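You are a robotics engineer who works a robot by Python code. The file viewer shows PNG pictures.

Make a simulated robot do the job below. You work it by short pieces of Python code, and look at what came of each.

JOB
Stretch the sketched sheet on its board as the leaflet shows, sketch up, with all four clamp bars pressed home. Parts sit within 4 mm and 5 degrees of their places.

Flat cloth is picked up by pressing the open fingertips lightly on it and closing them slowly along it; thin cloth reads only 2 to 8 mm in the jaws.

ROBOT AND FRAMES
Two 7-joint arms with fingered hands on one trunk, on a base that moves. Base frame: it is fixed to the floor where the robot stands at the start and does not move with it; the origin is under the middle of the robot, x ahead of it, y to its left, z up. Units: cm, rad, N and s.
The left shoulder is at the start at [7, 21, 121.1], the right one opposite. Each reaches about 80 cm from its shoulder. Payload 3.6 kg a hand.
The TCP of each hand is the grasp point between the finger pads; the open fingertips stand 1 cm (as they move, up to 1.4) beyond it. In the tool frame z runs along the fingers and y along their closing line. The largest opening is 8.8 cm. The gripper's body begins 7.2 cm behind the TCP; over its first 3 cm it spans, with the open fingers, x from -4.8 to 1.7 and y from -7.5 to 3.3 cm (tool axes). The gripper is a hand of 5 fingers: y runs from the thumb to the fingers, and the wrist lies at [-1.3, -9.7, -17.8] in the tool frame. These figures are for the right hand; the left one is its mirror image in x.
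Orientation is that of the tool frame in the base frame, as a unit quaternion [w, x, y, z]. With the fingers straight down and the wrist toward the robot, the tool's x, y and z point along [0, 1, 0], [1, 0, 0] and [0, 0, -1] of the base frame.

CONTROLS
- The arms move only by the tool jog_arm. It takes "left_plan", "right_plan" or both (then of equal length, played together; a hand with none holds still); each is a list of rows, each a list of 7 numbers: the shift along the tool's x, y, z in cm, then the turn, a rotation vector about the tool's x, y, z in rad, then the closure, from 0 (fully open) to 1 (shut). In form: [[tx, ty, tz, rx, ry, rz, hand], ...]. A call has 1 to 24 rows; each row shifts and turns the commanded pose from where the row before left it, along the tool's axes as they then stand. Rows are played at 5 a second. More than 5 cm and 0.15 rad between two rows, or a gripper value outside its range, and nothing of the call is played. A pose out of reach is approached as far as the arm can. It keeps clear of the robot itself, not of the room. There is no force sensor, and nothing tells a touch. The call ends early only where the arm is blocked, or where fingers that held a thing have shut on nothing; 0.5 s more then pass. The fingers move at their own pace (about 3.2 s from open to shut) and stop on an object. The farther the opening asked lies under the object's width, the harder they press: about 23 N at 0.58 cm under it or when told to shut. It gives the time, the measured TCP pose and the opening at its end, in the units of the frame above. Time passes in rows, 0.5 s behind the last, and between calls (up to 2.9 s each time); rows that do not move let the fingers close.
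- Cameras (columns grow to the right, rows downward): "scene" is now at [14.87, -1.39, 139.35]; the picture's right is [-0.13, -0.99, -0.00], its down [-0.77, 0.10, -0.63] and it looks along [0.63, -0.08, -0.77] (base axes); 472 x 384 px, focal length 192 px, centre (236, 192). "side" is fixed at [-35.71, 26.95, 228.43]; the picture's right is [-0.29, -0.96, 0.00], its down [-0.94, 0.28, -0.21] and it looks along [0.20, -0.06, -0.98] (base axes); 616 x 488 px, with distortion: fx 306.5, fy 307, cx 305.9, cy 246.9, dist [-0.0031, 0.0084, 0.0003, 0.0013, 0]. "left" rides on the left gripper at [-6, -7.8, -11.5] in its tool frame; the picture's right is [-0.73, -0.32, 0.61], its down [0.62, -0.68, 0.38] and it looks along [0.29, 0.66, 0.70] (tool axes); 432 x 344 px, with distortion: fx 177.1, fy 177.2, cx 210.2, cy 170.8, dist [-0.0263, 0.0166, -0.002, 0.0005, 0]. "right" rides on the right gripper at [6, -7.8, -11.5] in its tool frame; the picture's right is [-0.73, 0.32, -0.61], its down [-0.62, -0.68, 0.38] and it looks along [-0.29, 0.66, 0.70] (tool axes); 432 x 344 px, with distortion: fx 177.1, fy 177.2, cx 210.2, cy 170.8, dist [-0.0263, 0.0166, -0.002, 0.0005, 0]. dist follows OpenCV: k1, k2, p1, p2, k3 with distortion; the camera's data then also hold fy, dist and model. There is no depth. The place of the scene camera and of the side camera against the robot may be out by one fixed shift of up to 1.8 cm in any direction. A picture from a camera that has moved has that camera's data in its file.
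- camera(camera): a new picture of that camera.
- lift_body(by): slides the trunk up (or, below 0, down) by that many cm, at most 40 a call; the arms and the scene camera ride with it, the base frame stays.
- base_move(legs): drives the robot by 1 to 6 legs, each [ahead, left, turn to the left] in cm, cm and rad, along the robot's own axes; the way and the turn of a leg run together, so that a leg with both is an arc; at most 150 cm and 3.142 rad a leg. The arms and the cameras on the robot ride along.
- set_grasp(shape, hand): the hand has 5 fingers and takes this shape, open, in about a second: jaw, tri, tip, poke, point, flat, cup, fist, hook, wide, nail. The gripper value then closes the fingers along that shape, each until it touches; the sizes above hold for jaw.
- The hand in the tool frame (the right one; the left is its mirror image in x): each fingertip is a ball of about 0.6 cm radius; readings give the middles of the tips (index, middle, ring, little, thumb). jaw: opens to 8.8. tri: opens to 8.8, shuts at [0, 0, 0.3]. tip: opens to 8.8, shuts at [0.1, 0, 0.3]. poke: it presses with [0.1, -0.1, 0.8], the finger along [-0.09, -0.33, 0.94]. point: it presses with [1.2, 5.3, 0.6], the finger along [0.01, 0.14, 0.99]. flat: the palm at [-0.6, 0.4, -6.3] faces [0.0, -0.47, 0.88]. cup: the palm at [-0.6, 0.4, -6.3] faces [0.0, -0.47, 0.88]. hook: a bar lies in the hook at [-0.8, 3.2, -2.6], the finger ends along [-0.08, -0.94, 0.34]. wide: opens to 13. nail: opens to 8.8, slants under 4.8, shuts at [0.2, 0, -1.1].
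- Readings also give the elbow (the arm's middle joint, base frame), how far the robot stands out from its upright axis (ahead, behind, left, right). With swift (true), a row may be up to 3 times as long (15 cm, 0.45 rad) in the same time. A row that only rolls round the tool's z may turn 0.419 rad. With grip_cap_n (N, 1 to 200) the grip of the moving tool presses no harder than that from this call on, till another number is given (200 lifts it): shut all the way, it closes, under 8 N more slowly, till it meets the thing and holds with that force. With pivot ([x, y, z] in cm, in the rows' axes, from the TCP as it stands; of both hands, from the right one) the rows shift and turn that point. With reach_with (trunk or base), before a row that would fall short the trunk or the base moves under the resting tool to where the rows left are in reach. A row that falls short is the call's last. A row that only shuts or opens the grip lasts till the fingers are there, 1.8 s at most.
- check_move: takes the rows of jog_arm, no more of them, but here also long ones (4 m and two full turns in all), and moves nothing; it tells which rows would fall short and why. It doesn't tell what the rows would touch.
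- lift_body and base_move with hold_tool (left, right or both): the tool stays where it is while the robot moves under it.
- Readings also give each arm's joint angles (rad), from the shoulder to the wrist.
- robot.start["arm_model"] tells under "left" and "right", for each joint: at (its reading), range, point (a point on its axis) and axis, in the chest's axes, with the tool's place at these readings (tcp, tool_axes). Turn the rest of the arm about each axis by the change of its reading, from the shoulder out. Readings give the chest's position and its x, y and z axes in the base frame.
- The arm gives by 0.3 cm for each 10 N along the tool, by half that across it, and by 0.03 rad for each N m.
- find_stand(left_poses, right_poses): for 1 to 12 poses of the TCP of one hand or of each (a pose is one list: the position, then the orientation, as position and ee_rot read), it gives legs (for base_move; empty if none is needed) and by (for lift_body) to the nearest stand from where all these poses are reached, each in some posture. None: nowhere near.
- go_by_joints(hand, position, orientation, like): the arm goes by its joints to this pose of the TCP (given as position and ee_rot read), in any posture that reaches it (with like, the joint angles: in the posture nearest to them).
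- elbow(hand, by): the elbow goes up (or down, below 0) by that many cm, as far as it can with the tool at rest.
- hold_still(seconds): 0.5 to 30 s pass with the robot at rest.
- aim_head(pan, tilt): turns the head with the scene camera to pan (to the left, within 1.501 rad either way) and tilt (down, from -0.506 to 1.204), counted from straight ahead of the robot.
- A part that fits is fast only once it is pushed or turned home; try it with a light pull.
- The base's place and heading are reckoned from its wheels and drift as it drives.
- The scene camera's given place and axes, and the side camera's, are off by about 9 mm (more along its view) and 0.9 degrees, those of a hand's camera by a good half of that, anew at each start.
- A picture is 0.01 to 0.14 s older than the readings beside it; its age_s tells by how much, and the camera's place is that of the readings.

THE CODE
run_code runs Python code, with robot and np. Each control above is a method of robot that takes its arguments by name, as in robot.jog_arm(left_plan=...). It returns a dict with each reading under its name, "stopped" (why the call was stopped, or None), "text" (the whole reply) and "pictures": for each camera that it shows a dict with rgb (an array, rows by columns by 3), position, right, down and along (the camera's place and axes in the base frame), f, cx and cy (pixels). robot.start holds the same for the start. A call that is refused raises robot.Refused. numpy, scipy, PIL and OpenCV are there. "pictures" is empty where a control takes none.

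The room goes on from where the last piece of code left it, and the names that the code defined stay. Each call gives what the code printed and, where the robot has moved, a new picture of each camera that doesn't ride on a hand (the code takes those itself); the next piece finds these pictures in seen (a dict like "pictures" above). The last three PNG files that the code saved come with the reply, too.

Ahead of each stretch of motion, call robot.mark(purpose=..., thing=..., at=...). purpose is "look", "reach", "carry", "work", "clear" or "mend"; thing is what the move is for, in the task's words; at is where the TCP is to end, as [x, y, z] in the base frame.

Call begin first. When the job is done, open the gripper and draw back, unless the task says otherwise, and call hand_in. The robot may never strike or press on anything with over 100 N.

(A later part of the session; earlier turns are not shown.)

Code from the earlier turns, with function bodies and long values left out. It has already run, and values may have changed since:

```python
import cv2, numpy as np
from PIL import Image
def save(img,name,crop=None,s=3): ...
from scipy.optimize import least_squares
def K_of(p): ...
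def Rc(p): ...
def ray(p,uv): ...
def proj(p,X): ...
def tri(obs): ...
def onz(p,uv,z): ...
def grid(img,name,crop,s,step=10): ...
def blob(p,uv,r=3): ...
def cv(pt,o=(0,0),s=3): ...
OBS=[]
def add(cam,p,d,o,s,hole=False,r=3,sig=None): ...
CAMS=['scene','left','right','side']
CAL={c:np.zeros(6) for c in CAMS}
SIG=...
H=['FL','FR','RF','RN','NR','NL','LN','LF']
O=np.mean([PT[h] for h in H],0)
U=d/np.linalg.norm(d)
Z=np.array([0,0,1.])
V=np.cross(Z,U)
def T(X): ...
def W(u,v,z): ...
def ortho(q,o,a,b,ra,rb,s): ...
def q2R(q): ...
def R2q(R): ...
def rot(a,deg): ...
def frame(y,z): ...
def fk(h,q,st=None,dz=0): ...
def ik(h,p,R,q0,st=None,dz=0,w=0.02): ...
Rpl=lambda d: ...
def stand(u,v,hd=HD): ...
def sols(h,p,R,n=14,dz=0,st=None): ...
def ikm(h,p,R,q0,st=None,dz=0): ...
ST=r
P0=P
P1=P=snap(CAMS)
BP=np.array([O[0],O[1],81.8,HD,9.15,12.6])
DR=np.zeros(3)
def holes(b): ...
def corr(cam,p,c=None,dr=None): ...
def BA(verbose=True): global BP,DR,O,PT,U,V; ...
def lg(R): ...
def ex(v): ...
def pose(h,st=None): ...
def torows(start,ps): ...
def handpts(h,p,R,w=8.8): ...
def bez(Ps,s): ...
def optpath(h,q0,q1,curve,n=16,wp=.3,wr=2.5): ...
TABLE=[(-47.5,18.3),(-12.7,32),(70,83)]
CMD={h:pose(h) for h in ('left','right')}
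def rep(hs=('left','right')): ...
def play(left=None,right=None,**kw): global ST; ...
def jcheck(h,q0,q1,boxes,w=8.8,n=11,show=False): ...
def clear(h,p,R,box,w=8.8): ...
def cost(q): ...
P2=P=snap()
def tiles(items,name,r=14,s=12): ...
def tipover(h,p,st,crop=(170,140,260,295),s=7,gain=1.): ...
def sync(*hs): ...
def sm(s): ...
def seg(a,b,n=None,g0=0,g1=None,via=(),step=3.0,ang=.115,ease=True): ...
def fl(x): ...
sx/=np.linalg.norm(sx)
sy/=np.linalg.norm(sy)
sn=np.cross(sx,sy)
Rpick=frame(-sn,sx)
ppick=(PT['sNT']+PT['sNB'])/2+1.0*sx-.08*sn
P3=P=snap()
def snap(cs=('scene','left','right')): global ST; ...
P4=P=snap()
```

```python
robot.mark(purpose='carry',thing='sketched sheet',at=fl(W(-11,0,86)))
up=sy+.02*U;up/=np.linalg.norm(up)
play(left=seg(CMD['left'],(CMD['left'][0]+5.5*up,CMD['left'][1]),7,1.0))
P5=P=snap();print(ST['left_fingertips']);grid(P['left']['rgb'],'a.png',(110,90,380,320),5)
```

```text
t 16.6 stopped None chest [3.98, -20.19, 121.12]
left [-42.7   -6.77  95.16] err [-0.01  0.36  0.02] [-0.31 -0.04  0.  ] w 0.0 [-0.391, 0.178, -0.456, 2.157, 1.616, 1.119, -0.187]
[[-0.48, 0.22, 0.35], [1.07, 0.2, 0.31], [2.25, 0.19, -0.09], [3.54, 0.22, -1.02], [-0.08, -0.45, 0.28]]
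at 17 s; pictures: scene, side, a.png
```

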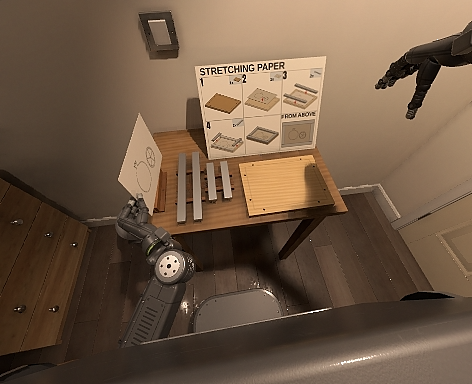

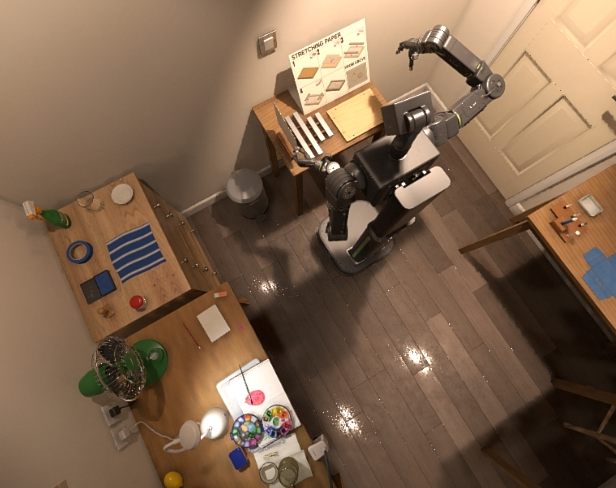

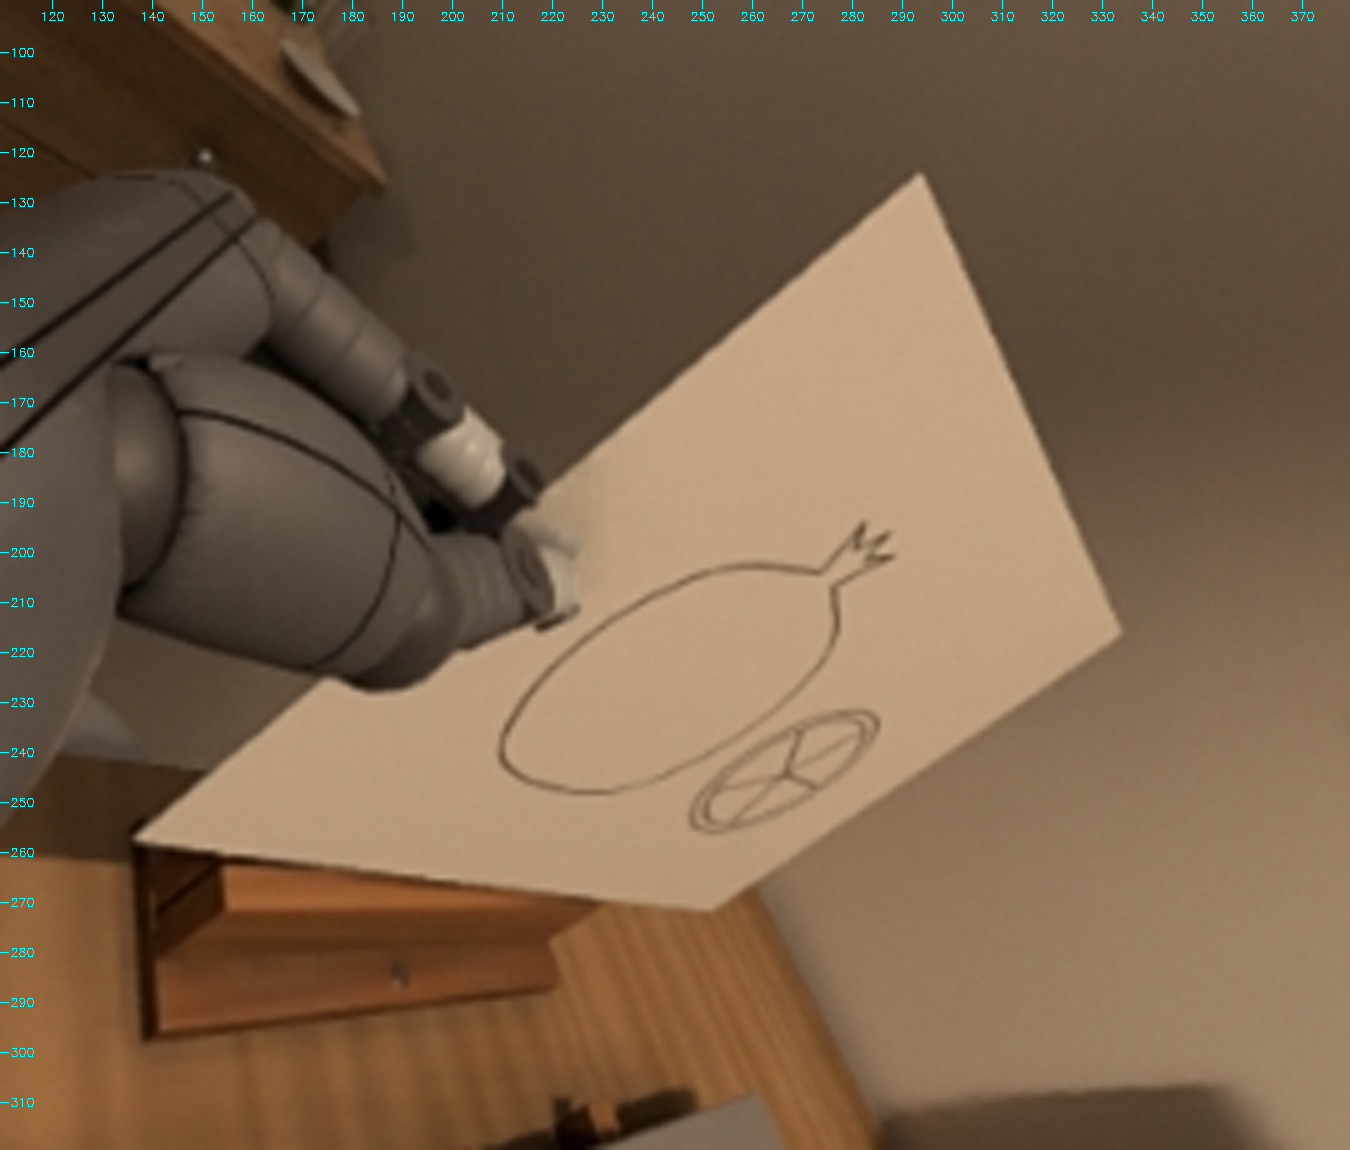

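```python
from scipy.ndimage import map_coordinates, gaussian_filter
def rectpts(L,Wd): return np.array([[-L/2,-Wd/2,0],[L/2,-Wd/2,0],[L/2,Wd/2,0],[-L/2,Wd/2,0]])
def fitcorners(obs,X,c0,R0):
    def f(x): return np.concatenate([(proj(q,(c0+x[:3])+X[ix]@(ex(x[3:])@R0).T)-np.array(uv)).ravel() for q,ix,uv in obs])
    s=least_squares(f,np.zeros(6));return c0+s.x[:3],ex(s.x[3:])@R0,np.abs(s.fun).max()
SH=rectpts(24,17)
q=corr('left',P5['left']);a,R=pose('left')
c,Rs,e=fitcorners([(q,[0,1,2,3],[cv(x,(110,90),5) for x in [(131,839),(712,912),(1123,632),(920,170)]])],SH,a+11*sx,np.array([sx,sy,sn]).T)
inh=(R.T@(c-a),R.T@Rs);print(e,inh[0],inh[1],inh[0]+SH@inh[1].T,sep='\n')
def tool_for(c,Rs,inh): R=Rs@inh[1].T; return c-R@inh[0],R
RB=np.array([U,V,Z]).T
def sheetpose(tilt,h,du=0,dv=0):
    Rs=rot(V,tilt)@RB; return W(12+du,dv,O[2]+h)-12*Rs[:,0],Rs
tgt=tool_for(*sheetpose(12,3),inh);print(T(tgt[0]))
def sheetclear(p,R):
    X=np.array([T(x) for x in p+(inh[0]+SH@inh[1].T)@R.T])
    return X[:,2].min()-83.5,((15+.58*(X[:,2]-80.8)-X[:,1])*.865).min()
ql=np.array(ST['left_joint angles']);sync()
for q0 in ([1,.5,-1.5,1.5,1.6,-.7,2.45],[1,.5,-1.5,1.5,-1.6,.7,-.7]):
    q1,e=ik('left',*tgt,np.array(q0,float));print(q1,e)
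def carry(n,ey,er,via):
    a,R=CMD['left'];out=[]
    Rn=lambda s: rot(Z,-90*ey(s))@rot(V,-90*er(s))@R
    w=lg(tgt[1]@Rn(1).T)
    for i in range(1,n+1):
        s=sm(i/n)*.6+.4*i/n;out.append((bez([a,*via,tgt[0]],s),ex(w*s*s)@Rn(s),1.))
    return out
C2={}
for nm,(ey,er) in dict(lin=(lambda s:s,lambda s:s),yaw=(lambda s:s+.5*s*(1-s),lambda s:s-.5*s*(1-s)),roll=(lambda s:s-.5*s*(1-s),lambda s:s+.5*s*(1-s))).items():
    ps=carry(23,ey,er,[W(-30,-7,97)]);C2[nm]=ps;rows=torows(CMD['left'],ps);q=ql;L=[]
    for p,R,g in ps: q,e=ik('left',p,R,q,w=.1);L.append(q)
    print(nm,np.min([sheetclear(p,R) for p,R,g in ps],0),np.linalg.norm(np.array(rows)[:,3:6],axis=1).max(),robot.check_move(left_plan=rows)['text'][:120]);print(np.array(L)[1::3])
```

```text
0.2794642899145572
[ 0.32 -0.86 10.62]
[[ 0.04 -1.   -0.07]
 [-0.05  0.06 -1.  ]
 [ 1.    0.04 -0.04]]
[[ 8.3  -0.85 -1.74]
 [ 9.29 -1.96 22.22]
 [-7.66 -0.87 22.97]
 [-8.65  0.23 -0.99]]
[-10.23  -0.09  89.72]
[ 1.12  0.36 -1.55  1.57  1.35 -0.79  2.71] 7.3538570960934254e-06
[ 1.11  0.36 -1.53  1.57 -1.8   0.8  -0.44] 6.148334288743854e-06
lin [1.89 2.42] 0.10228425321101456 left hand would fall short: row 13, 14, 15, 16, 17, 18, 19, 20, 21, 22, 23 (row 13: joint 5 at its end (1 is at the shou
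[[-0.4   0.2  -0.47  2.21  1.73  1.05 -0.19]
 [-0.4   0.25 -0.5   2.29  1.97  0.95 -0.22]
 [-0.34  0.33 -0.53  2.35  2.33  0.91 -0.29]
 [-0.19  0.42 -0.58  2.35  2.75  0.94 -0.37]
 [ 1.66  0.47 -2.51  2.26  2.86  1.16  1.36]
 [ 1.8   0.3  -2.57  2.1   2.86  0.72  1.64]
 [ 1.83  0.16 -2.53  1.86  2.86  0.29  1.83]
 [ 1.75  0.08 -2.44  1.57  2.86 -0.12  1.88]]
yaw [1.89 2.46] 0.1038589394807398 every row is in reach
left fingertips at the last pose, as now bent (base frame): [[54.0, -18.8, 89.4], [52.6, -19.2, 89
[[-0.41  0.24 -0.47  2.21  1.72  1.02 -0.18]
 [-0.41  0.37 -0.49  2.28  1.96  0.86 -0.2 ]
 [-0.32  0.52 -0.54  2.32  2.32  0.77 -0.27]
 [-0.11  0.65 -0.66  2.31  2.77  0.75 -0.35]
 [ 1.15  0.84 -1.91  2.24  2.86  0.86  0.57]
 [ 1.76  0.39 -2.5   2.08  2.86  0.64  1.36]
 [ 1.81  0.2  -2.5   1.84  2.86  0.25  1.68]
 [ 1.75  0.08 -2.44  1.57  2.86 -0.12  1.88]]
roll [1.89 2.38] 0.10134638807328972 left hand would fall short: row 13, 14, 15, 16, 17, 18, 19, 20, 21, 22, 23 (row 13: joint 5 at its end (1 is at the shou
[[-0.39  0.15 -0.48  2.2   1.73  1.09 -0.18]
 [-0.39  0.12 -0.5   2.28  1.96  1.04 -0.2 ]
 [-0.36  0.14 -0.53  2.34  2.28  1.02 -0.25]
 [-0.26  0.19 -0.54  2.36  2.67  1.06 -0.32]
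 [ 0.45  0.67 -1.25  2.27  2.86  1.17  0.47]
 [ 1.79  0.29 -2.57  2.11  2.86  0.77  1.83]
 [ 1.86  0.12 -2.56  1.88  2.86  0.33  1.97]
 [ 1.75  0.08 -2.43  1.57  2.81 -0.13  1.93]]
at 17 s; pictures: scene, side
```

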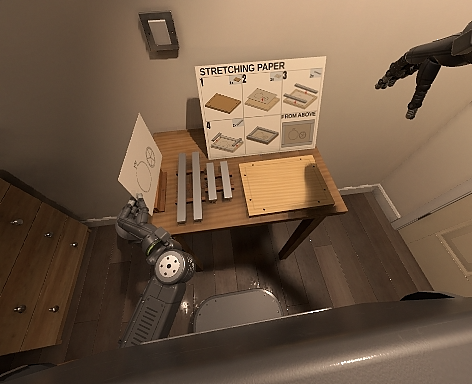

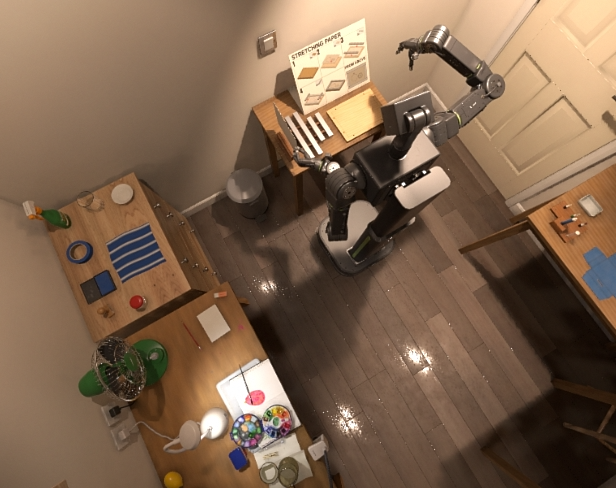

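```python
def carry(n,ey,er,pit,via):
    a,R=CMD['left'];out=[]
    Rn=lambda s: rot(Z,-90*ey(s))@rot(U,pit*np.sin(np.pi*s))@rot(V,-90*er(s))@R
    w=lg(tgt[1]@Rn(1).T)
    S=np.linspace(0,1,201);Rs_=[ex(w*s*s)@Rn(s) for s in S]
    d=np.r_[0,np.cumsum([np.linalg.norm(lg(B@A.T)) for A,B in zip(Rs_,Rs_[1:])])]
    for i in range(1,n+1):
        s=np.interp((sm(i/n)*.6+.4*i/n)*d[-1],d,S);out.append((bez([a,*via,tgt[0]],s),ex(w*s*s)@Rn(s),1.))
    return out
tail=[(W(-10.5,0,85),rot(V,15)@tgt[1],1),(W(-13,0,83.5),rot(V,35)@tgt[1],1)]
for k,pit in [(.5,20),(.9,10),(.9,20),(.5,35),(.9,30)]:
    ps=carry(23,lambda s:s+k*s*(1-s),lambda s:s-k*s*(1-s),pit,[W(-28,-5,97)]);C2[k,pit]=ps;rows=torows(CMD['left'],ps);q=ql;L=[]
    for p,R,g in ps+tail: q,e=ik('left',p,R,q,w=.1);L.append(q)
    print(k,pit,np.min([sheetclear(p,R) for p,R,g in ps],0),np.linalg.norm(np.array(rows)[:,3:6],axis=1).max().round(3),robot.check_move(left_plan=rows)['text'][:60],'|',robot.check_move(left_plan=torows(CMD['left'],ps[1:]+tail))['text'][:100]);print(np.array(L)[[2,5,8,11,14,17,22,23,24]])
```

```text
0.5 20 [1.89 2.46] 0.13 every row is in reach
left fingertips at the last pose, as n | every row is in reach
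left fingertips at the last pose, as now bent (base frame): [[53.4, -16.0, 83.
[[-0.38  0.29 -0.5   2.15  1.64  0.97  0.02]
 [-0.35  0.4  -0.54  2.14  1.67  0.78  0.27]
 [-0.26  0.49 -0.59  2.11  1.79  0.53  0.46]
 [-0.    0.65 -0.78  2.08  2.25  0.39  0.4 ]
 [ 0.53  0.77 -1.25  2.03  2.86  0.4   0.32]
 [ 1.43  0.56 -2.14  1.91  2.86  0.36  1.14]
 [ 1.75  0.08 -2.44  1.57  2.86 -0.12  1.88]
 [ 1.77 -0.13 -2.57  1.45  2.42 -0.23  2.46]
 [ 1.78 -0.24 -2.57  1.36  2.15 -0.58  2.77]]
0.9 10 [1.89 2.39] 0.128 every row is in reach
left fingertips at the last pose, as n | every row is in reach
left fingertips at the last pose, as now bent (base frame): [[53.4, -16.0, 83.
[[-0.4   0.32 -0.48  2.18  1.69  0.94 -0.08]
 [-0.37  0.47 -0.51  2.19  1.78  0.72  0.07]
 [-0.24  0.6  -0.57  2.17  2.01  0.47  0.14]
 [ 0.12  0.77 -0.86  2.12  2.52  0.39  0.06]
 [ 0.92  0.82 -1.62  2.04  2.86  0.43  0.39]
 [ 1.59  0.47 -2.29  1.89  2.86  0.33  1.18]
 [ 1.75  0.08 -2.44  1.57  2.86 -0.12  1.88]
 [ 1.77 -0.13 -2.57  1.45  2.42 -0.23  2.46]
 [ 1.78 -0.24 -2.57  1.36  2.15 -0.58  2.77]]
0.9 20 [1.89 2.45] 0.138 every row is in reach
left fingertips at the last pose, as n | every row is in reach
left fingertips at the last pose, as now bent (base frame): [[53.4, -16.0, 83.
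[[-0.39  0.33 -0.49  2.15  1.62  0.95  0.02]
 [-0.33  0.49 -0.55  2.12  1.59  0.75  0.33]
 [-0.2   0.6  -0.63  2.06  1.56  0.51  0.67]
 [ 0.05  0.69 -0.8   2.01  1.91  0.25  0.68]
 [ 0.69  0.8  -1.41  1.96  2.63  0.28  0.53]
 [ 1.42  0.56 -2.12  1.86  2.86  0.26  1.03]
 [ 1.75  0.08 -2.44  1.57  2.86 -0.12  1.88]
 [ 1.77 -0.13 -2.57  1.45  2.42 -0.23  2.46]
 [ 1.78 -0.24 -2.57  1.36  2.15 -0.58  2.77]]
0.5 35 [1.89 2.56] 0.149 every row is in reach
left fingertips at the last pose, as n | every row is in reach
left fingertips at the last pose, as now bent (base frame): [[53.4, -16.0, 83.
[[-0.36  0.3  -0.52  2.1   1.54  0.99  0.16]
 [-0.28  0.43 -0.62  2.02  1.44  0.88  0.6 ]
 [-0.13  0.54 -0.76  1.93  1.35  0.74  1.05]
 [ 0.06  0.62 -0.89  1.9   1.37  0.46  1.39]
 [ 0.46  0.72 -1.21  1.9   2.04  0.23  1.14]
 [ 1.19  0.63 -1.9   1.85  2.76  0.24  1.07]
 [ 1.75  0.08 -2.44  1.57  2.86 -0.12  1.88]
 [ 1.77 -0.13 -2.57  1.45  2.42 -0.23  2.46]
 [ 1.78 -0.24 -2.57  1.36  2.15 -0.58  2.77]]
0.9 30 [1.89 2.52] 0.149 every row is in reach
left fingertips at the last pose, as n | every row is in reach
left fingertips at the last pose, as now bent (base frame): [[53.4, -16.0, 83.
[[-0.37  0.34 -0.51  2.12  1.56  0.96  0.11]
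 [-0.28  0.5  -0.61  2.04  1.43  0.83  0.55]
 [-0.1   0.62 -0.77  1.94  1.31  0.68  1.02]
 [ 0.13  0.7  -0.94  1.89  1.29  0.41  1.4 ]
 [ 0.17  0.57 -0.76  1.88  1.21 -0.21  1.65]
 [ 0.35  0.44 -0.77  1.83  1.02 -0.73  2.05]
 [ 0.65  0.19 -0.88  1.57  0.97 -1.26  2.47]
 [ 0.72  0.13 -1.01  1.45  0.83 -1.37  2.54]
 [ 1.07  0.12 -1.48  1.36  1.03 -1.41  2.79]]
at 17 s; pictures: scene, side
```

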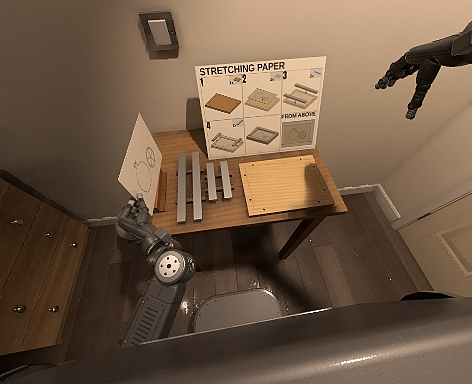

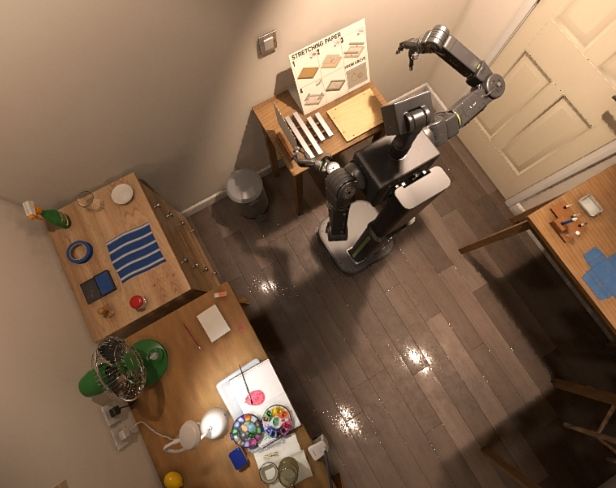

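```python
qr=np.array(ST['right_joint angles']);print(qr)
def leafclear(h,p,R,w=8.8):
    X,r=handpts(h,p,R,w);v=(X-O)@V;return ((15+.58*(X[:,2]-80.8)-v)*.865-r).min()
for yaw in (0,30):
  ph,Rh=W(11,0,95),rot(Z,yaw)@frame(V,-Z)
  for q0 in ([.6,.9,-.7,1.9,.4,-1.2,.7],[.9,1.1,-1.2,1.9,.4,-1.2,1]):
    q1,e=ik('right',ph,Rh,np.array(q0,float));print(yaw,q1,e,jcheck('right',qr,q1,[TABLE]))
    for s in np.linspace(0,1,6):
        p,R,_,_=fk('right',qr+(q1-qr)*s);print('    ',T(p),round(leafclear('right',p,R),1))
print(robot.check_move(right_plan=torows(CMD['right'],[(W(11,0,95),frame(V,-Z),0),(W(9,0,83.5),frame(V,-Z),0),(W(-10,0,95),frame(V,-Z),0),(W(-29.4,4,88),frame(-U,-Z),0)]))['text'])
```

```text
[ 0.74  1.48 -0.34  2.13 -1.78  1.41 -2.54]
0 [ 0.45  1.25 -0.57  2.07  0.85 -1.12  0.74] 1.4119133888518599e-05 (array([11.]), np.float64(73.0))
     [ 14.5   -4.14 113.58] 27.8
     [  0.1   -3.14 118.12] 28.5
     [ -1.24   1.06 127.12] 29.4
     [  7.12   8.39 124.98] 24.6
     [ 12.93   9.5  110.04] 16.5
     [11.  0. 95.] 14.9
0 [ 0.92  1.36 -1.13  2.07  0.88 -0.99  0.87] 7.594363960714115e-06 (array([11.]), np.float64(68.1))
     [ 14.5   -4.14 113.58] 27.8
     [  0.4   -3.5  117.17] 28.5
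     [ -1.87   0.74 125.02] 29.0
     [  5.08   8.02 122.81] 24.2
     [ 10.93   9.09 109.06] 16.6
     [11.  0. 95.] 14.9
30 [ 0.43  1.26 -0.51  1.92  1.32 -0.96 -0.05] 1.104313508584683e-05 (array([11.]), np.float64(78.2))
     [ 14.5   -4.14 113.58] 27.8
     [  0.44  -3.88 118.35] 29.1
     [  0.02   0.82 128.22] 29.8
     [  9.83   9.34 125.98] 23.7
     [ 15.66  10.7  109.56] 15.2
     [11.  0. 95.] 14.7
30 [ 0.88  1.37 -1.07  1.92  1.4  -0.8  -0.  ] 3.1013648790005292e-06 (array([11.]), np.float64(73.6))
     [ 14.5   -4.14 113.58] 27.8
     [  0.66  -4.5  117.28] 29.2
     [ -0.82   0.15 126.17] 29.5
     [  7.59   8.83 124.14] 23.6
     [ 13.75  10.34 108.92] 15.5
     [11. -0. 95.] 14.7
right hand would fall short: row 4 (row 4: joint 7 at its end (1 is at the shoulder); short by 5.7 cm and 0.419 rad; another posture of the arm reaches the last pose; with reach_with the robot looks for a place from which the rows are in reach)
right fingertips at the last pose, as now bent (base frame): [[50.7, 5.6, 87.8], [52.0, 6.0, 87.7], [53.4, 6.4, 88.0], [54.7, 6.5, 89.6], [53.7, -3.9, 87.9]]
at 17 s; pictures: scene, side
```

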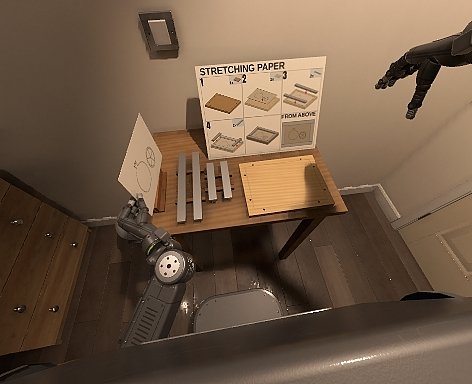

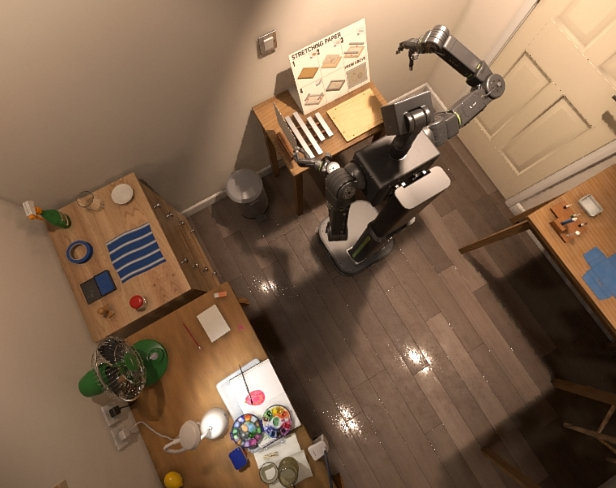

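```python
tgt=tool_for(*sheetpose(10,4),inh)
k,pit=.9,25
ps=carry(24,lambda s:s+k*s*(1-s),lambda s:s-k*s*(1-s),pit,[W(-28,-5,98)])
rows=torows(CMD['left'],ps);t=robot.check_move(left_plan=rows)['text'];print(t[:60],np.array([sheetclear(p,R) for p,R,g in ps]).T)
if t.startswith('every'):
    robot.mark(purpose='carry',thing='sketched sheet',at=fl(tgt[0]))
    play(left=ps)
    P6=P=snap();print(ST['left_fingertips']);grid(P['left']['rgb'],'a.png',(110,90,380,320),5)
```

```text
every row is in reach
left fingertips at the last pose, as n [[ 3.3   3.53  3.64  3.75  3.86  3.97  4.07  4.15  4.22  4.25  4.26  4.25  4.24  4.27  4.35  4.5   4.73  5.03  5.37  5.74  5.37  4.48  3.65  2.89]
 [ 2.49  3.04  3.83  4.9   6.28  7.95  9.89 12.03 14.29 16.56 18.73 20.68 22.35 22.79 21.22 19.68 18.2  16.8  15.48 14.26 12.82 11.25  9.78  8.43]]
t 22.7 stopped None chest [4.16, -20.2, 120.99]
left [-10.49  -0.09  89.97] err [-0.12  0.    0.02] [ 0.06 -0.12  0.32] w 0.0 [1.745, 0.12, -2.419, 1.613, 2.88, -0.091, 1.829]
[[-0.55, 0.2, 0.39], [1.05, 0.12, 0.21], [2.21, 0.15, 0.04], [3.58, 0.11, -1.18], [-0.08, -0.45, 0.28]]
at 23 s; pictures: scene, side, a.png
```

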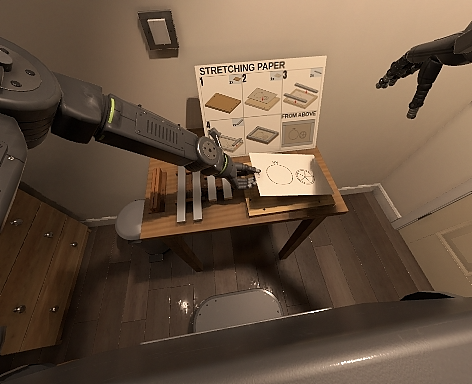

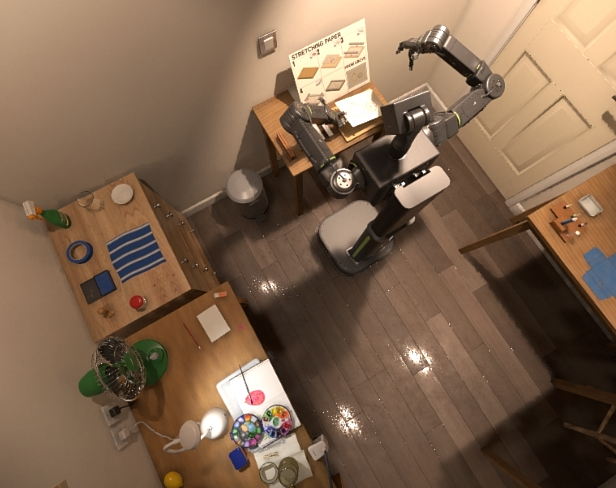

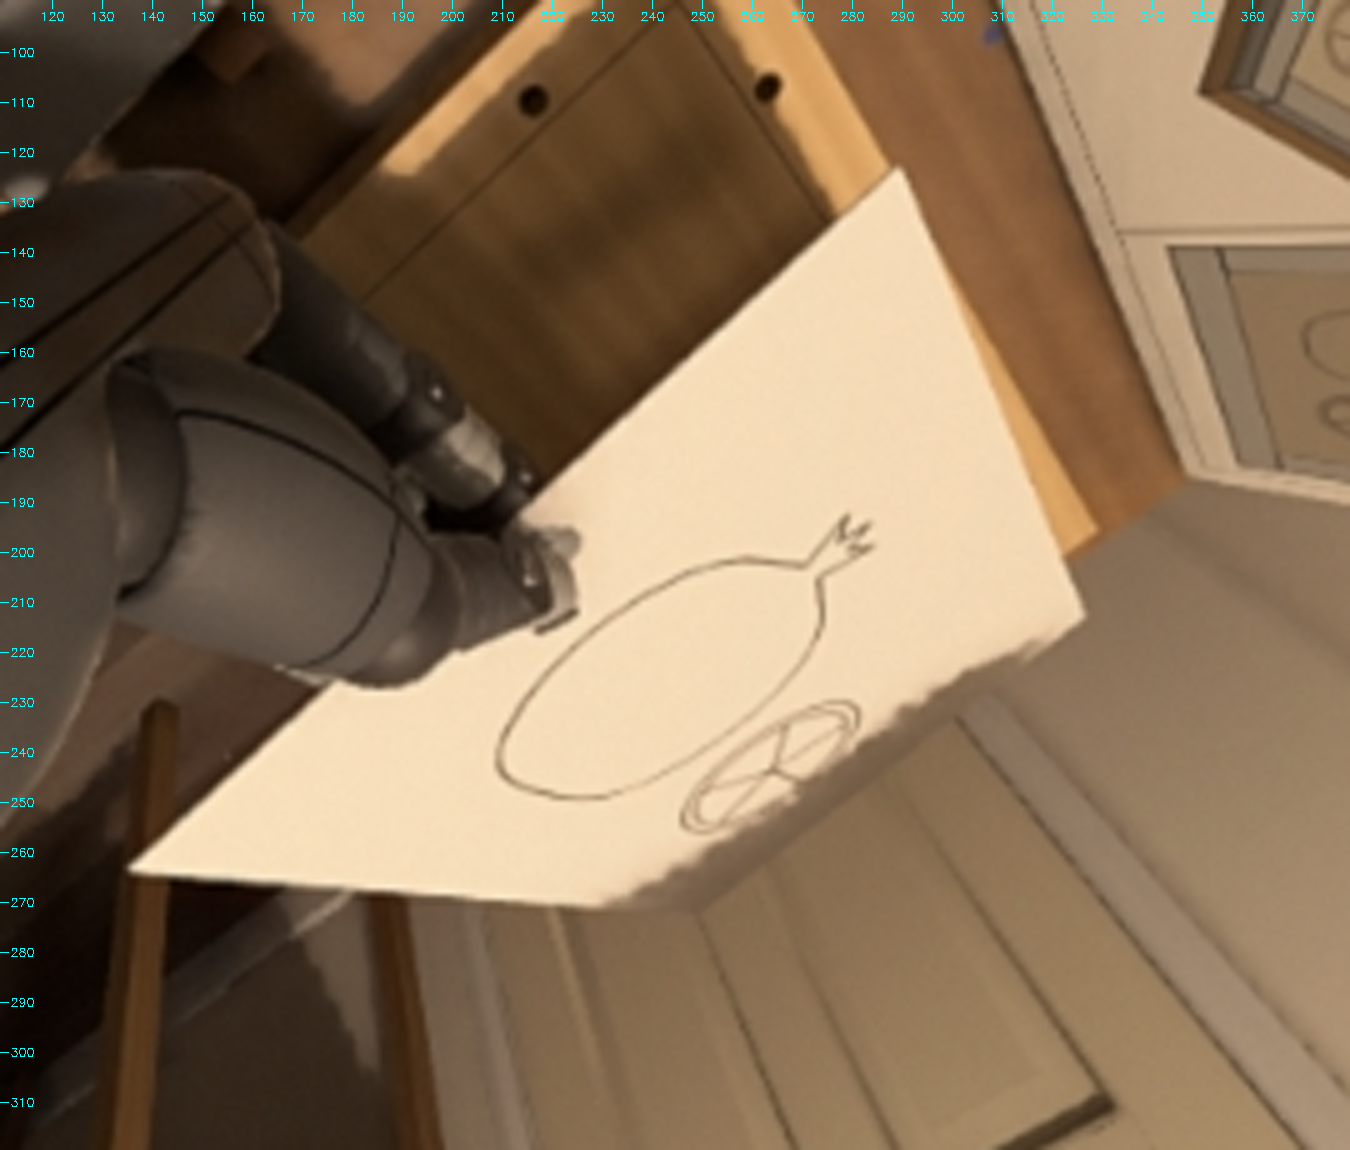

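```python
add('left',P6['left'],dict(LF=(534,101),FL=(768,87)),(110,90),5,False,sig=.4)
add('left',P6['left'],dict(cFR=(1098,529)),(110,90),5)
ph,Rh=W(11.5,0,96),frame(V,-Z)
q1,e=ik('right',ph,Rh,np.array([.7,1.3,-.85,2.07,.87,-1.05,.8]));print(q1)
robot.mark(purpose='reach',thing='sketched sheet (right edge, to steady it)',at=fl(W(9,0,83.6)))
ST=robot.go_by_joints(hand='right',position=fl(ph),orientation=R2q(Rh),like=[float(x) for x in q1]);CMD['right']=(ph,Rh);rep()
P7=P=snap();rep();save(P['right']['rgb'],'a.png');save(P['left']['rgb'],'b.png')
```

```text
[ 0.69  1.34 -0.84  2.08  0.91 -1.05  0.8 ]
t 26.9 stopped None chest [4.29, -20.25, 121.16]
left [-10.48  -0.09  89.98] err [-0.11 -0.    0.03] [ 0.06 -0.14  0.48] w 0.0 [1.74, 0.12, -2.419, 1.611, 2.875, -0.089, 1.833]
right [11.59 -0.06 95.94] err [ 0.09 -0.06 -0.06] [-0.14 -0.18 -0.12] w 8.77 [0.667, 1.347, -0.817, 2.094, 0.895, -1.056, 0.81]
t 26.9 stopped None chest [4.29, -20.25, 121.16]
left [-10.48  -0.09  89.98] err [-0.11 -0.    0.03] [ 0.06 -0.14  0.48] w 0.0 [1.74, 0.12, -2.419, 1.611, 2.875, -0.089, 1.833]
right [11.59 -0.06 95.94] err [ 0.09 -0.06 -0.06] [-0.14 -0.18 -0.12] w 8.77 [0.667, 1.347, -0.817, 2.094, 0.895, -1.056, 0.81]
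at 27 s; pictures: scene, side, a.png, b.png
```

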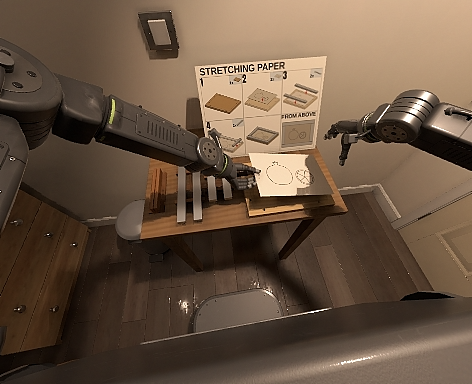

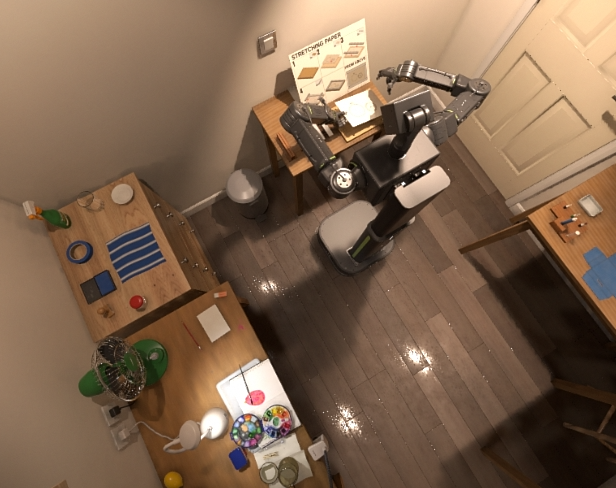

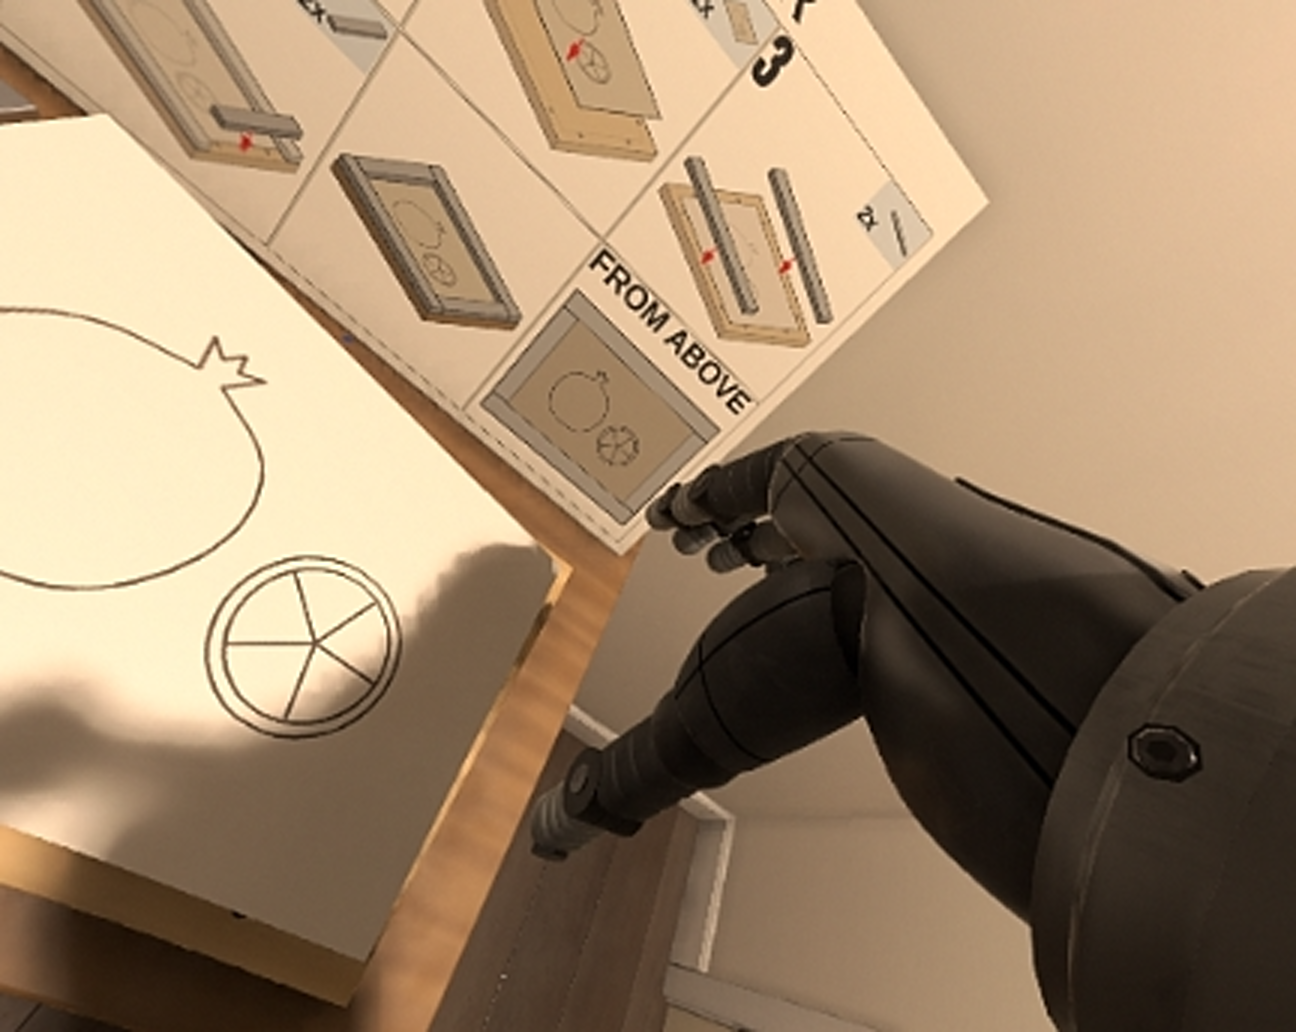

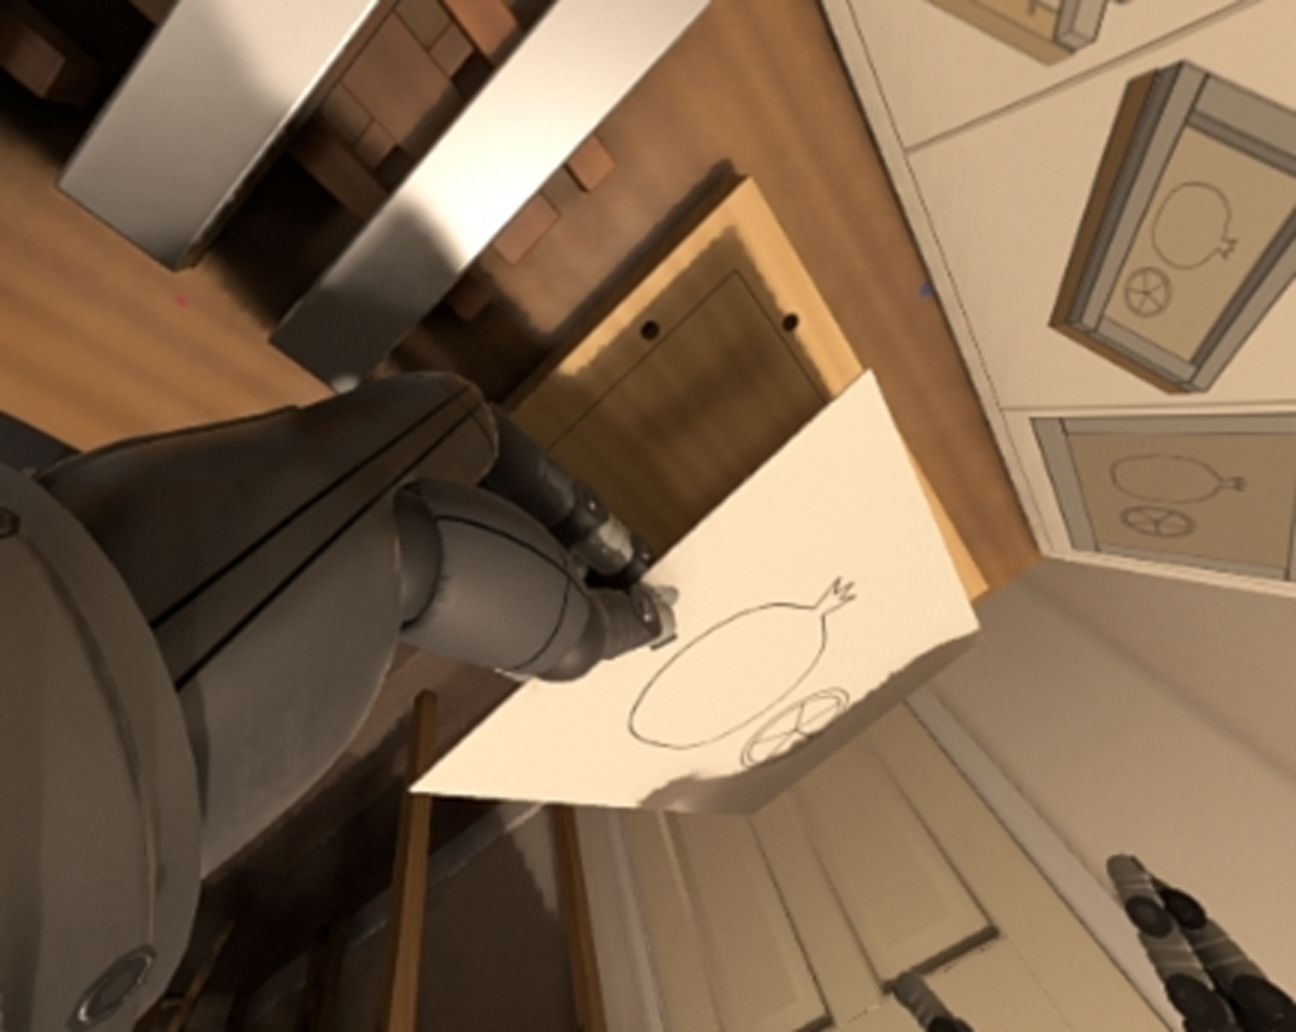

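```python
OBS[:]=[o for o in OBS if o[1] is not P6['left']]
add('left',P7['left'],dict(LF=(650,330),FL=(790,322)),(0,0),3,False,sig=.4)
add('left',P7['left'],dict(cFL=(749,176),lBR=(1043,554),blue=(926,291),C_nl=(57,187),C_nr=(172,270),D_nl=(268,342)),(0,0),3)
add('left',P7['left'],dict(cFR=(1098,529),hTL=(901,164),hTR=(1087,617),hBR=(697,909),hBL=(126,870),h1=(806,567),h2=(819,579),h3=(773,770)),(110,90),5)
add('right',P7['right'],dict(lTR=(990,203),lBR=(619,555),cFR=(571,571),cNR=(347,1003),blue=(347,338),hTL=(106,113),hTR=(558,567),hBR=(363,965),h1=(198,367),h2=(222,387),h3=(315,643)),(0,0),3)
add('right',P1['right'],dict(blue=(302,416)),(0,0),3)
import inspect
EPS=np.array([.08,.08,.08,.003,.003,.003])
def BA(verbose=True):
    global PT,BP,DR,O,U,V,PE
    names=sorted({o[2] for o in OBS}-set(HC)); names=[n for n in names if sum(o[2]==n for o in OBS)>1]
    X0=np.array([tri([(corr(o[0],o[1]),o[3]) for o in OBS if o[2]==n])[0] for n in names])
    al=names+HC; groups={}
    for o in OBS:
        if o[2] in al: groups.setdefault(id(o[1]),[]).append(o)
    G=[(g[0][0],g[0][1],[al.index(o[2]) for o in g],np.array([o[3] for o in g]),np.array([[o[4]] for o in g])) for g in groups.values()]
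    n=len(G); k0=33+6*n
    def f(x):
        r=[];hs=holes(x[24:30]);X=np.r_[x[k0:].reshape(-1,3),[hs[h] for h in HC]]
        for j,(c,p,ix,uv,sg) in enumerate(G):
            i=CAMS.index(c); e=x[33+6*j:39+6*j]
            r.append(((proj(corr(c,p,x[6*i:6*i+6]+e,x[30:33]),X[ix])-uv)/sg).ravel())
        for i,c in enumerate(CAMS): r.append(x[6*i:6*i+6]/SIG[c])
        r.append(x[30:33]/[.6,.6,.015]); r.append((x[33:k0].reshape(-1,6)/EPS).ravel())
        return np.concatenate(r)
    s=least_squares(f,np.r_[np.concatenate([CAL[c] for c in CAMS]),BP,DR,np.zeros(6*n),X0.ravel()],loss='soft_l1',f_scale=2,x_scale='jac',max_nfev=12)
    for i,c in enumerate(CAMS): CAL[c]=s.x[6*i:6*i+6]; print(c,CAL[c][:3],np.degrees(CAL[c][3:]))
    BP=s.x[24:30];DR=s.x[30:33];O=BP[:3].copy();V=np.array([np.cos(BP[3]),np.sin(BP[3]),0]);U=np.cross(V,Z)
    PT={n:s.x[k0+3*i:k0+3+3*i] for i,n in enumerate(names)};PT.update(holes(BP))
    PE={id(g[1]):s.x[33+6*j:39+6*j] for j,g in enumerate(G)}
    print('rms',np.sqrt((s.fun**2).mean()),np.abs(s.fun).max(),'board',BP,np.degrees(BP[3]),'drift',DR[:2],np.degrees(DR[2]))
    print('sd',np.sqrt(np.diag(np.linalg.inv(s.jac.T@s.jac)))[24:27])
def holes(b):
    v=np.array([np.cos(b[3]),np.sin(b[3]),0]);u=np.array([v[1],-v[0],0])
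    L=dict(FL=(-9,b[4]),FR=(9,b[4]),NL=(-9,-b[4]),NR=(9,-b[4]),LF=(-b[5],5),LN=(-b[5],-5),RF=(b[5],5),RN=(b[5],-5),cFL=(-14,10.5),cFR=(14,10.5),cNL=(-14,-10.5),cNR=(14,-10.5))
    return {k:b[:3]+x*u+y*v for k,(x,y) in L.items()}
HC=H+['cFL','cFR','cNL','cNR']
BA();RB=np.array([U,V,Z]).T
def cq(c,p): return corr(c,p,CAL[c]+PE.get(id(p),0))
def ob(p,ns): return [[o[3] for o in OBS if o[1] is p and o[2]==n][0] for n in ns]
c,Rs,e=fitcorners([(cq('left',P7['left']),[0,1,2,3],ob(P7['left'],['hBL','hBR','hTR','hTL'])),(cq('right',P7['right']),[1,2,3],ob(P7['right'],['hBR','hTR','hTL']))],SH,*sheetpose(10,4))
a,R=pose('left');inh=(R.T@(c-a),R.T@Rs);print(e,inh[0]+SH@inh[1].T,np.array([T(x) for x in c+SH@Rs.T]),sep='\n')
for k in ['hTL','hTR','hBR','blue','lBR','C_nl','C_nr','D_nl']: print(k,T(PT[k]))
print(RB.T@R)
```

```text
scene [-0.97  0.73  1.4 ] [-1.25 -0.22  0.36]
left [ 0.02  0.19 -0.17] [ 0.07 -0.24 -0.05]
right [ 0.42 -0.67 -0.82] [0.28 0.06 0.32]
side [-0.56 -0.16  0.38] [ 0.16  0.12 -0.41]
rms 0.5717601250534016 5.848724070054293 board [ 56.4  -28.57  82.27   0.26   9.11  12.6 ] 15.018171582140955 drift [-0.13  0.26] 0.2334123451647821
sd [0.1  0.13 0.13]
1.5792407793675238
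[[ 8.68 -1.46 -1.36]
 [10.08 -2.07 22.59]
 [-6.77 -0.02 23.62]
 [-8.16  0.59 -0.33]]
[[-11.13  -8.94  91.05]
 [ 12.41  -9.12  86.36]
 [ 12.34   7.86  85.4 ]
 [-11.2    8.03  90.08]]
hTL [-11.26   8.07  90.1 ]
hTR [12.37  7.88 85.31]
hBR [12.7  -9.21 86.04]
blue [-4.59 14.91 80.3 ]
lBR [17.39 14.98 80.59]
C_nl [-25.8   -3.46  82.91]
C_nr [-23.36  -3.45  82.8 ]
D_nl [-20.79  -3.5   82.87]
[[ 0.04 -0.22  0.98]
 [-1.    0.06  0.05]
 [-0.07 -0.97 -0.22]]
at 27 s; pictures: none, as the robot has not moved
```

```python
def toolray(h,p,uv,x,st=None):
    a,R=pose(h,st or p['st']);o,v=ray(corr(h,p),uv);o=R.T@(o-a);v=R.T@v;return o+v*(x-o[0])/v[0]
for nm,uv in dict(DIP=(214.6,184),PIP=(196.3,166),MCP=(158,135)).items():
    print(nm,[toolray('left',P5['left'],uv,x) for x in (-1.0,-1.4,-1.8)])
for nm,uv in dict(DIP=(209.7,171),PIP=(192.8,152)).items():
    print('w2.1',nm,[toolray('left',P5['left'],uv,x) for x in (-1.0,-1.4,-1.8)])
grid(P2['scene']['rgb'],'a.png',(115,215,205,325),10)
```

```text
DIP [array([-1.  ,  1.23, -0.09]), array([-1.4 ,  0.48, -1.01]), array([-1.8 , -0.27, -1.93])]
PIP [array([-1.  ,  2.44, -2.01]), array([-1.4 ,  1.59, -2.77]), array([-1.8 ,  0.74, -3.54])]
MCP [array([-1.  ,  3.58, -5.82]), array([-1.4 ,  2.64, -6.28]), array([-1.8 ,  1.7 , -6.74])]
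w2.1 DIP [array([-1.  ,  3.04,  0.15]), array([-1.4 ,  2.14, -0.79]), array([-1.8 ,  1.24, -1.73])]
w2.1 PIP [array([-1.  ,  4.69, -1.6 ]), array([-1.4 ,  3.66, -2.4 ]), array([-1.8 ,  2.63, -3.19])]
at 27 s; pictures: a.png
```

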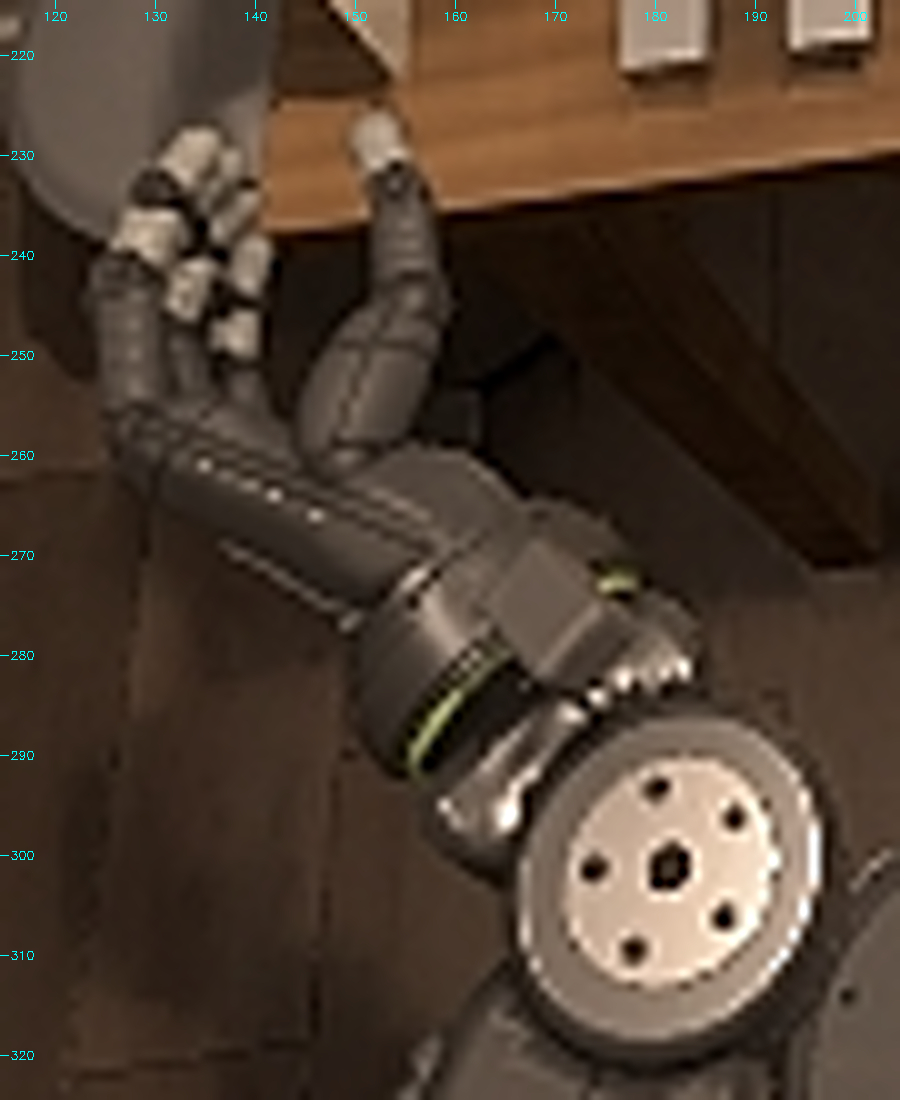

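```python
sync()
p1,R1=tool_for(*sheetpose(7.2,0.15),inh)
def about(p,R,loc,D): c=p+R@np.array(loc); return c+D@(p-c),D@R
p2,R2=about(p1,R1,[0,-.1,.3],rot(V,9));print(T(p1),T(p2),RB.T@R2)
L=seg(CMD['left'],(p2,R2),10,1.0);Rr=seg(CMD['right'],(W(9.3,0,87.5),frame(V,-Z)),10,0)
t=robot.check_move(left_plan=torows(CMD['left'],L+[(p2-2.5*U-.6*Z,rot(V,23)@R2,1)]),right_plan=torows(CMD['right'],Rr+[(W(9.3,0,83.5),frame(V,-Z),0)]))['text'];print(t)
if t.startswith('every'):
    robot.mark(purpose='carry',thing='sketched sheet',at=fl(p2))
    play(left=L,right=Rr)
    P8=P=snap();save(P['right']['rgb'],'a.png');save(P['left']['rgb'],'b.png')
```

```text
[-11.05   0.36  84.91] [-11.05   0.36  84.96] [[ 0.02 -0.3   0.95]
 [-0.99  0.12  0.06]
 [-0.13 -0.95 -0.3 ]]
every row is in reach
left fingertips at the last pose, as now bent (base frame): [[53.7, -15.5, 83.9], [52.2, -15.8, 84.0], [50.9, -15.9, 84.0], [49.3, -15.4, 84.5], [53.2, -16.0, 84.6]]
right fingertips at the last pose, as now bent (base frame): [[63.4, -35.6, 83.4], [63.8, -37.0, 83.2], [64.2, -38.3, 83.5], [64.4, -39.6, 85.1], [54.0, -38.7, 83.5]]
t 29.3 stopped None chest [4.17, -20.16, 121.01]
left [-10.97   0.24  85.07] err [ 0.09 -0.12  0.11] [-0.05  0.44 -0.55] w 0.0 [1.672, 0.04, -2.492, 1.515, 2.641, -0.056, 2.032]
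right [ 9.27  0.14 87.59] err [-0.03  0.14  0.09] [ 0.07  0.09 -0.23] w 8.77 [0.545, 1.208, -0.892, 2.012, 0.653, -0.974, 0.906]
at 29 s; pictures: scene, side, a.png, b.png
```

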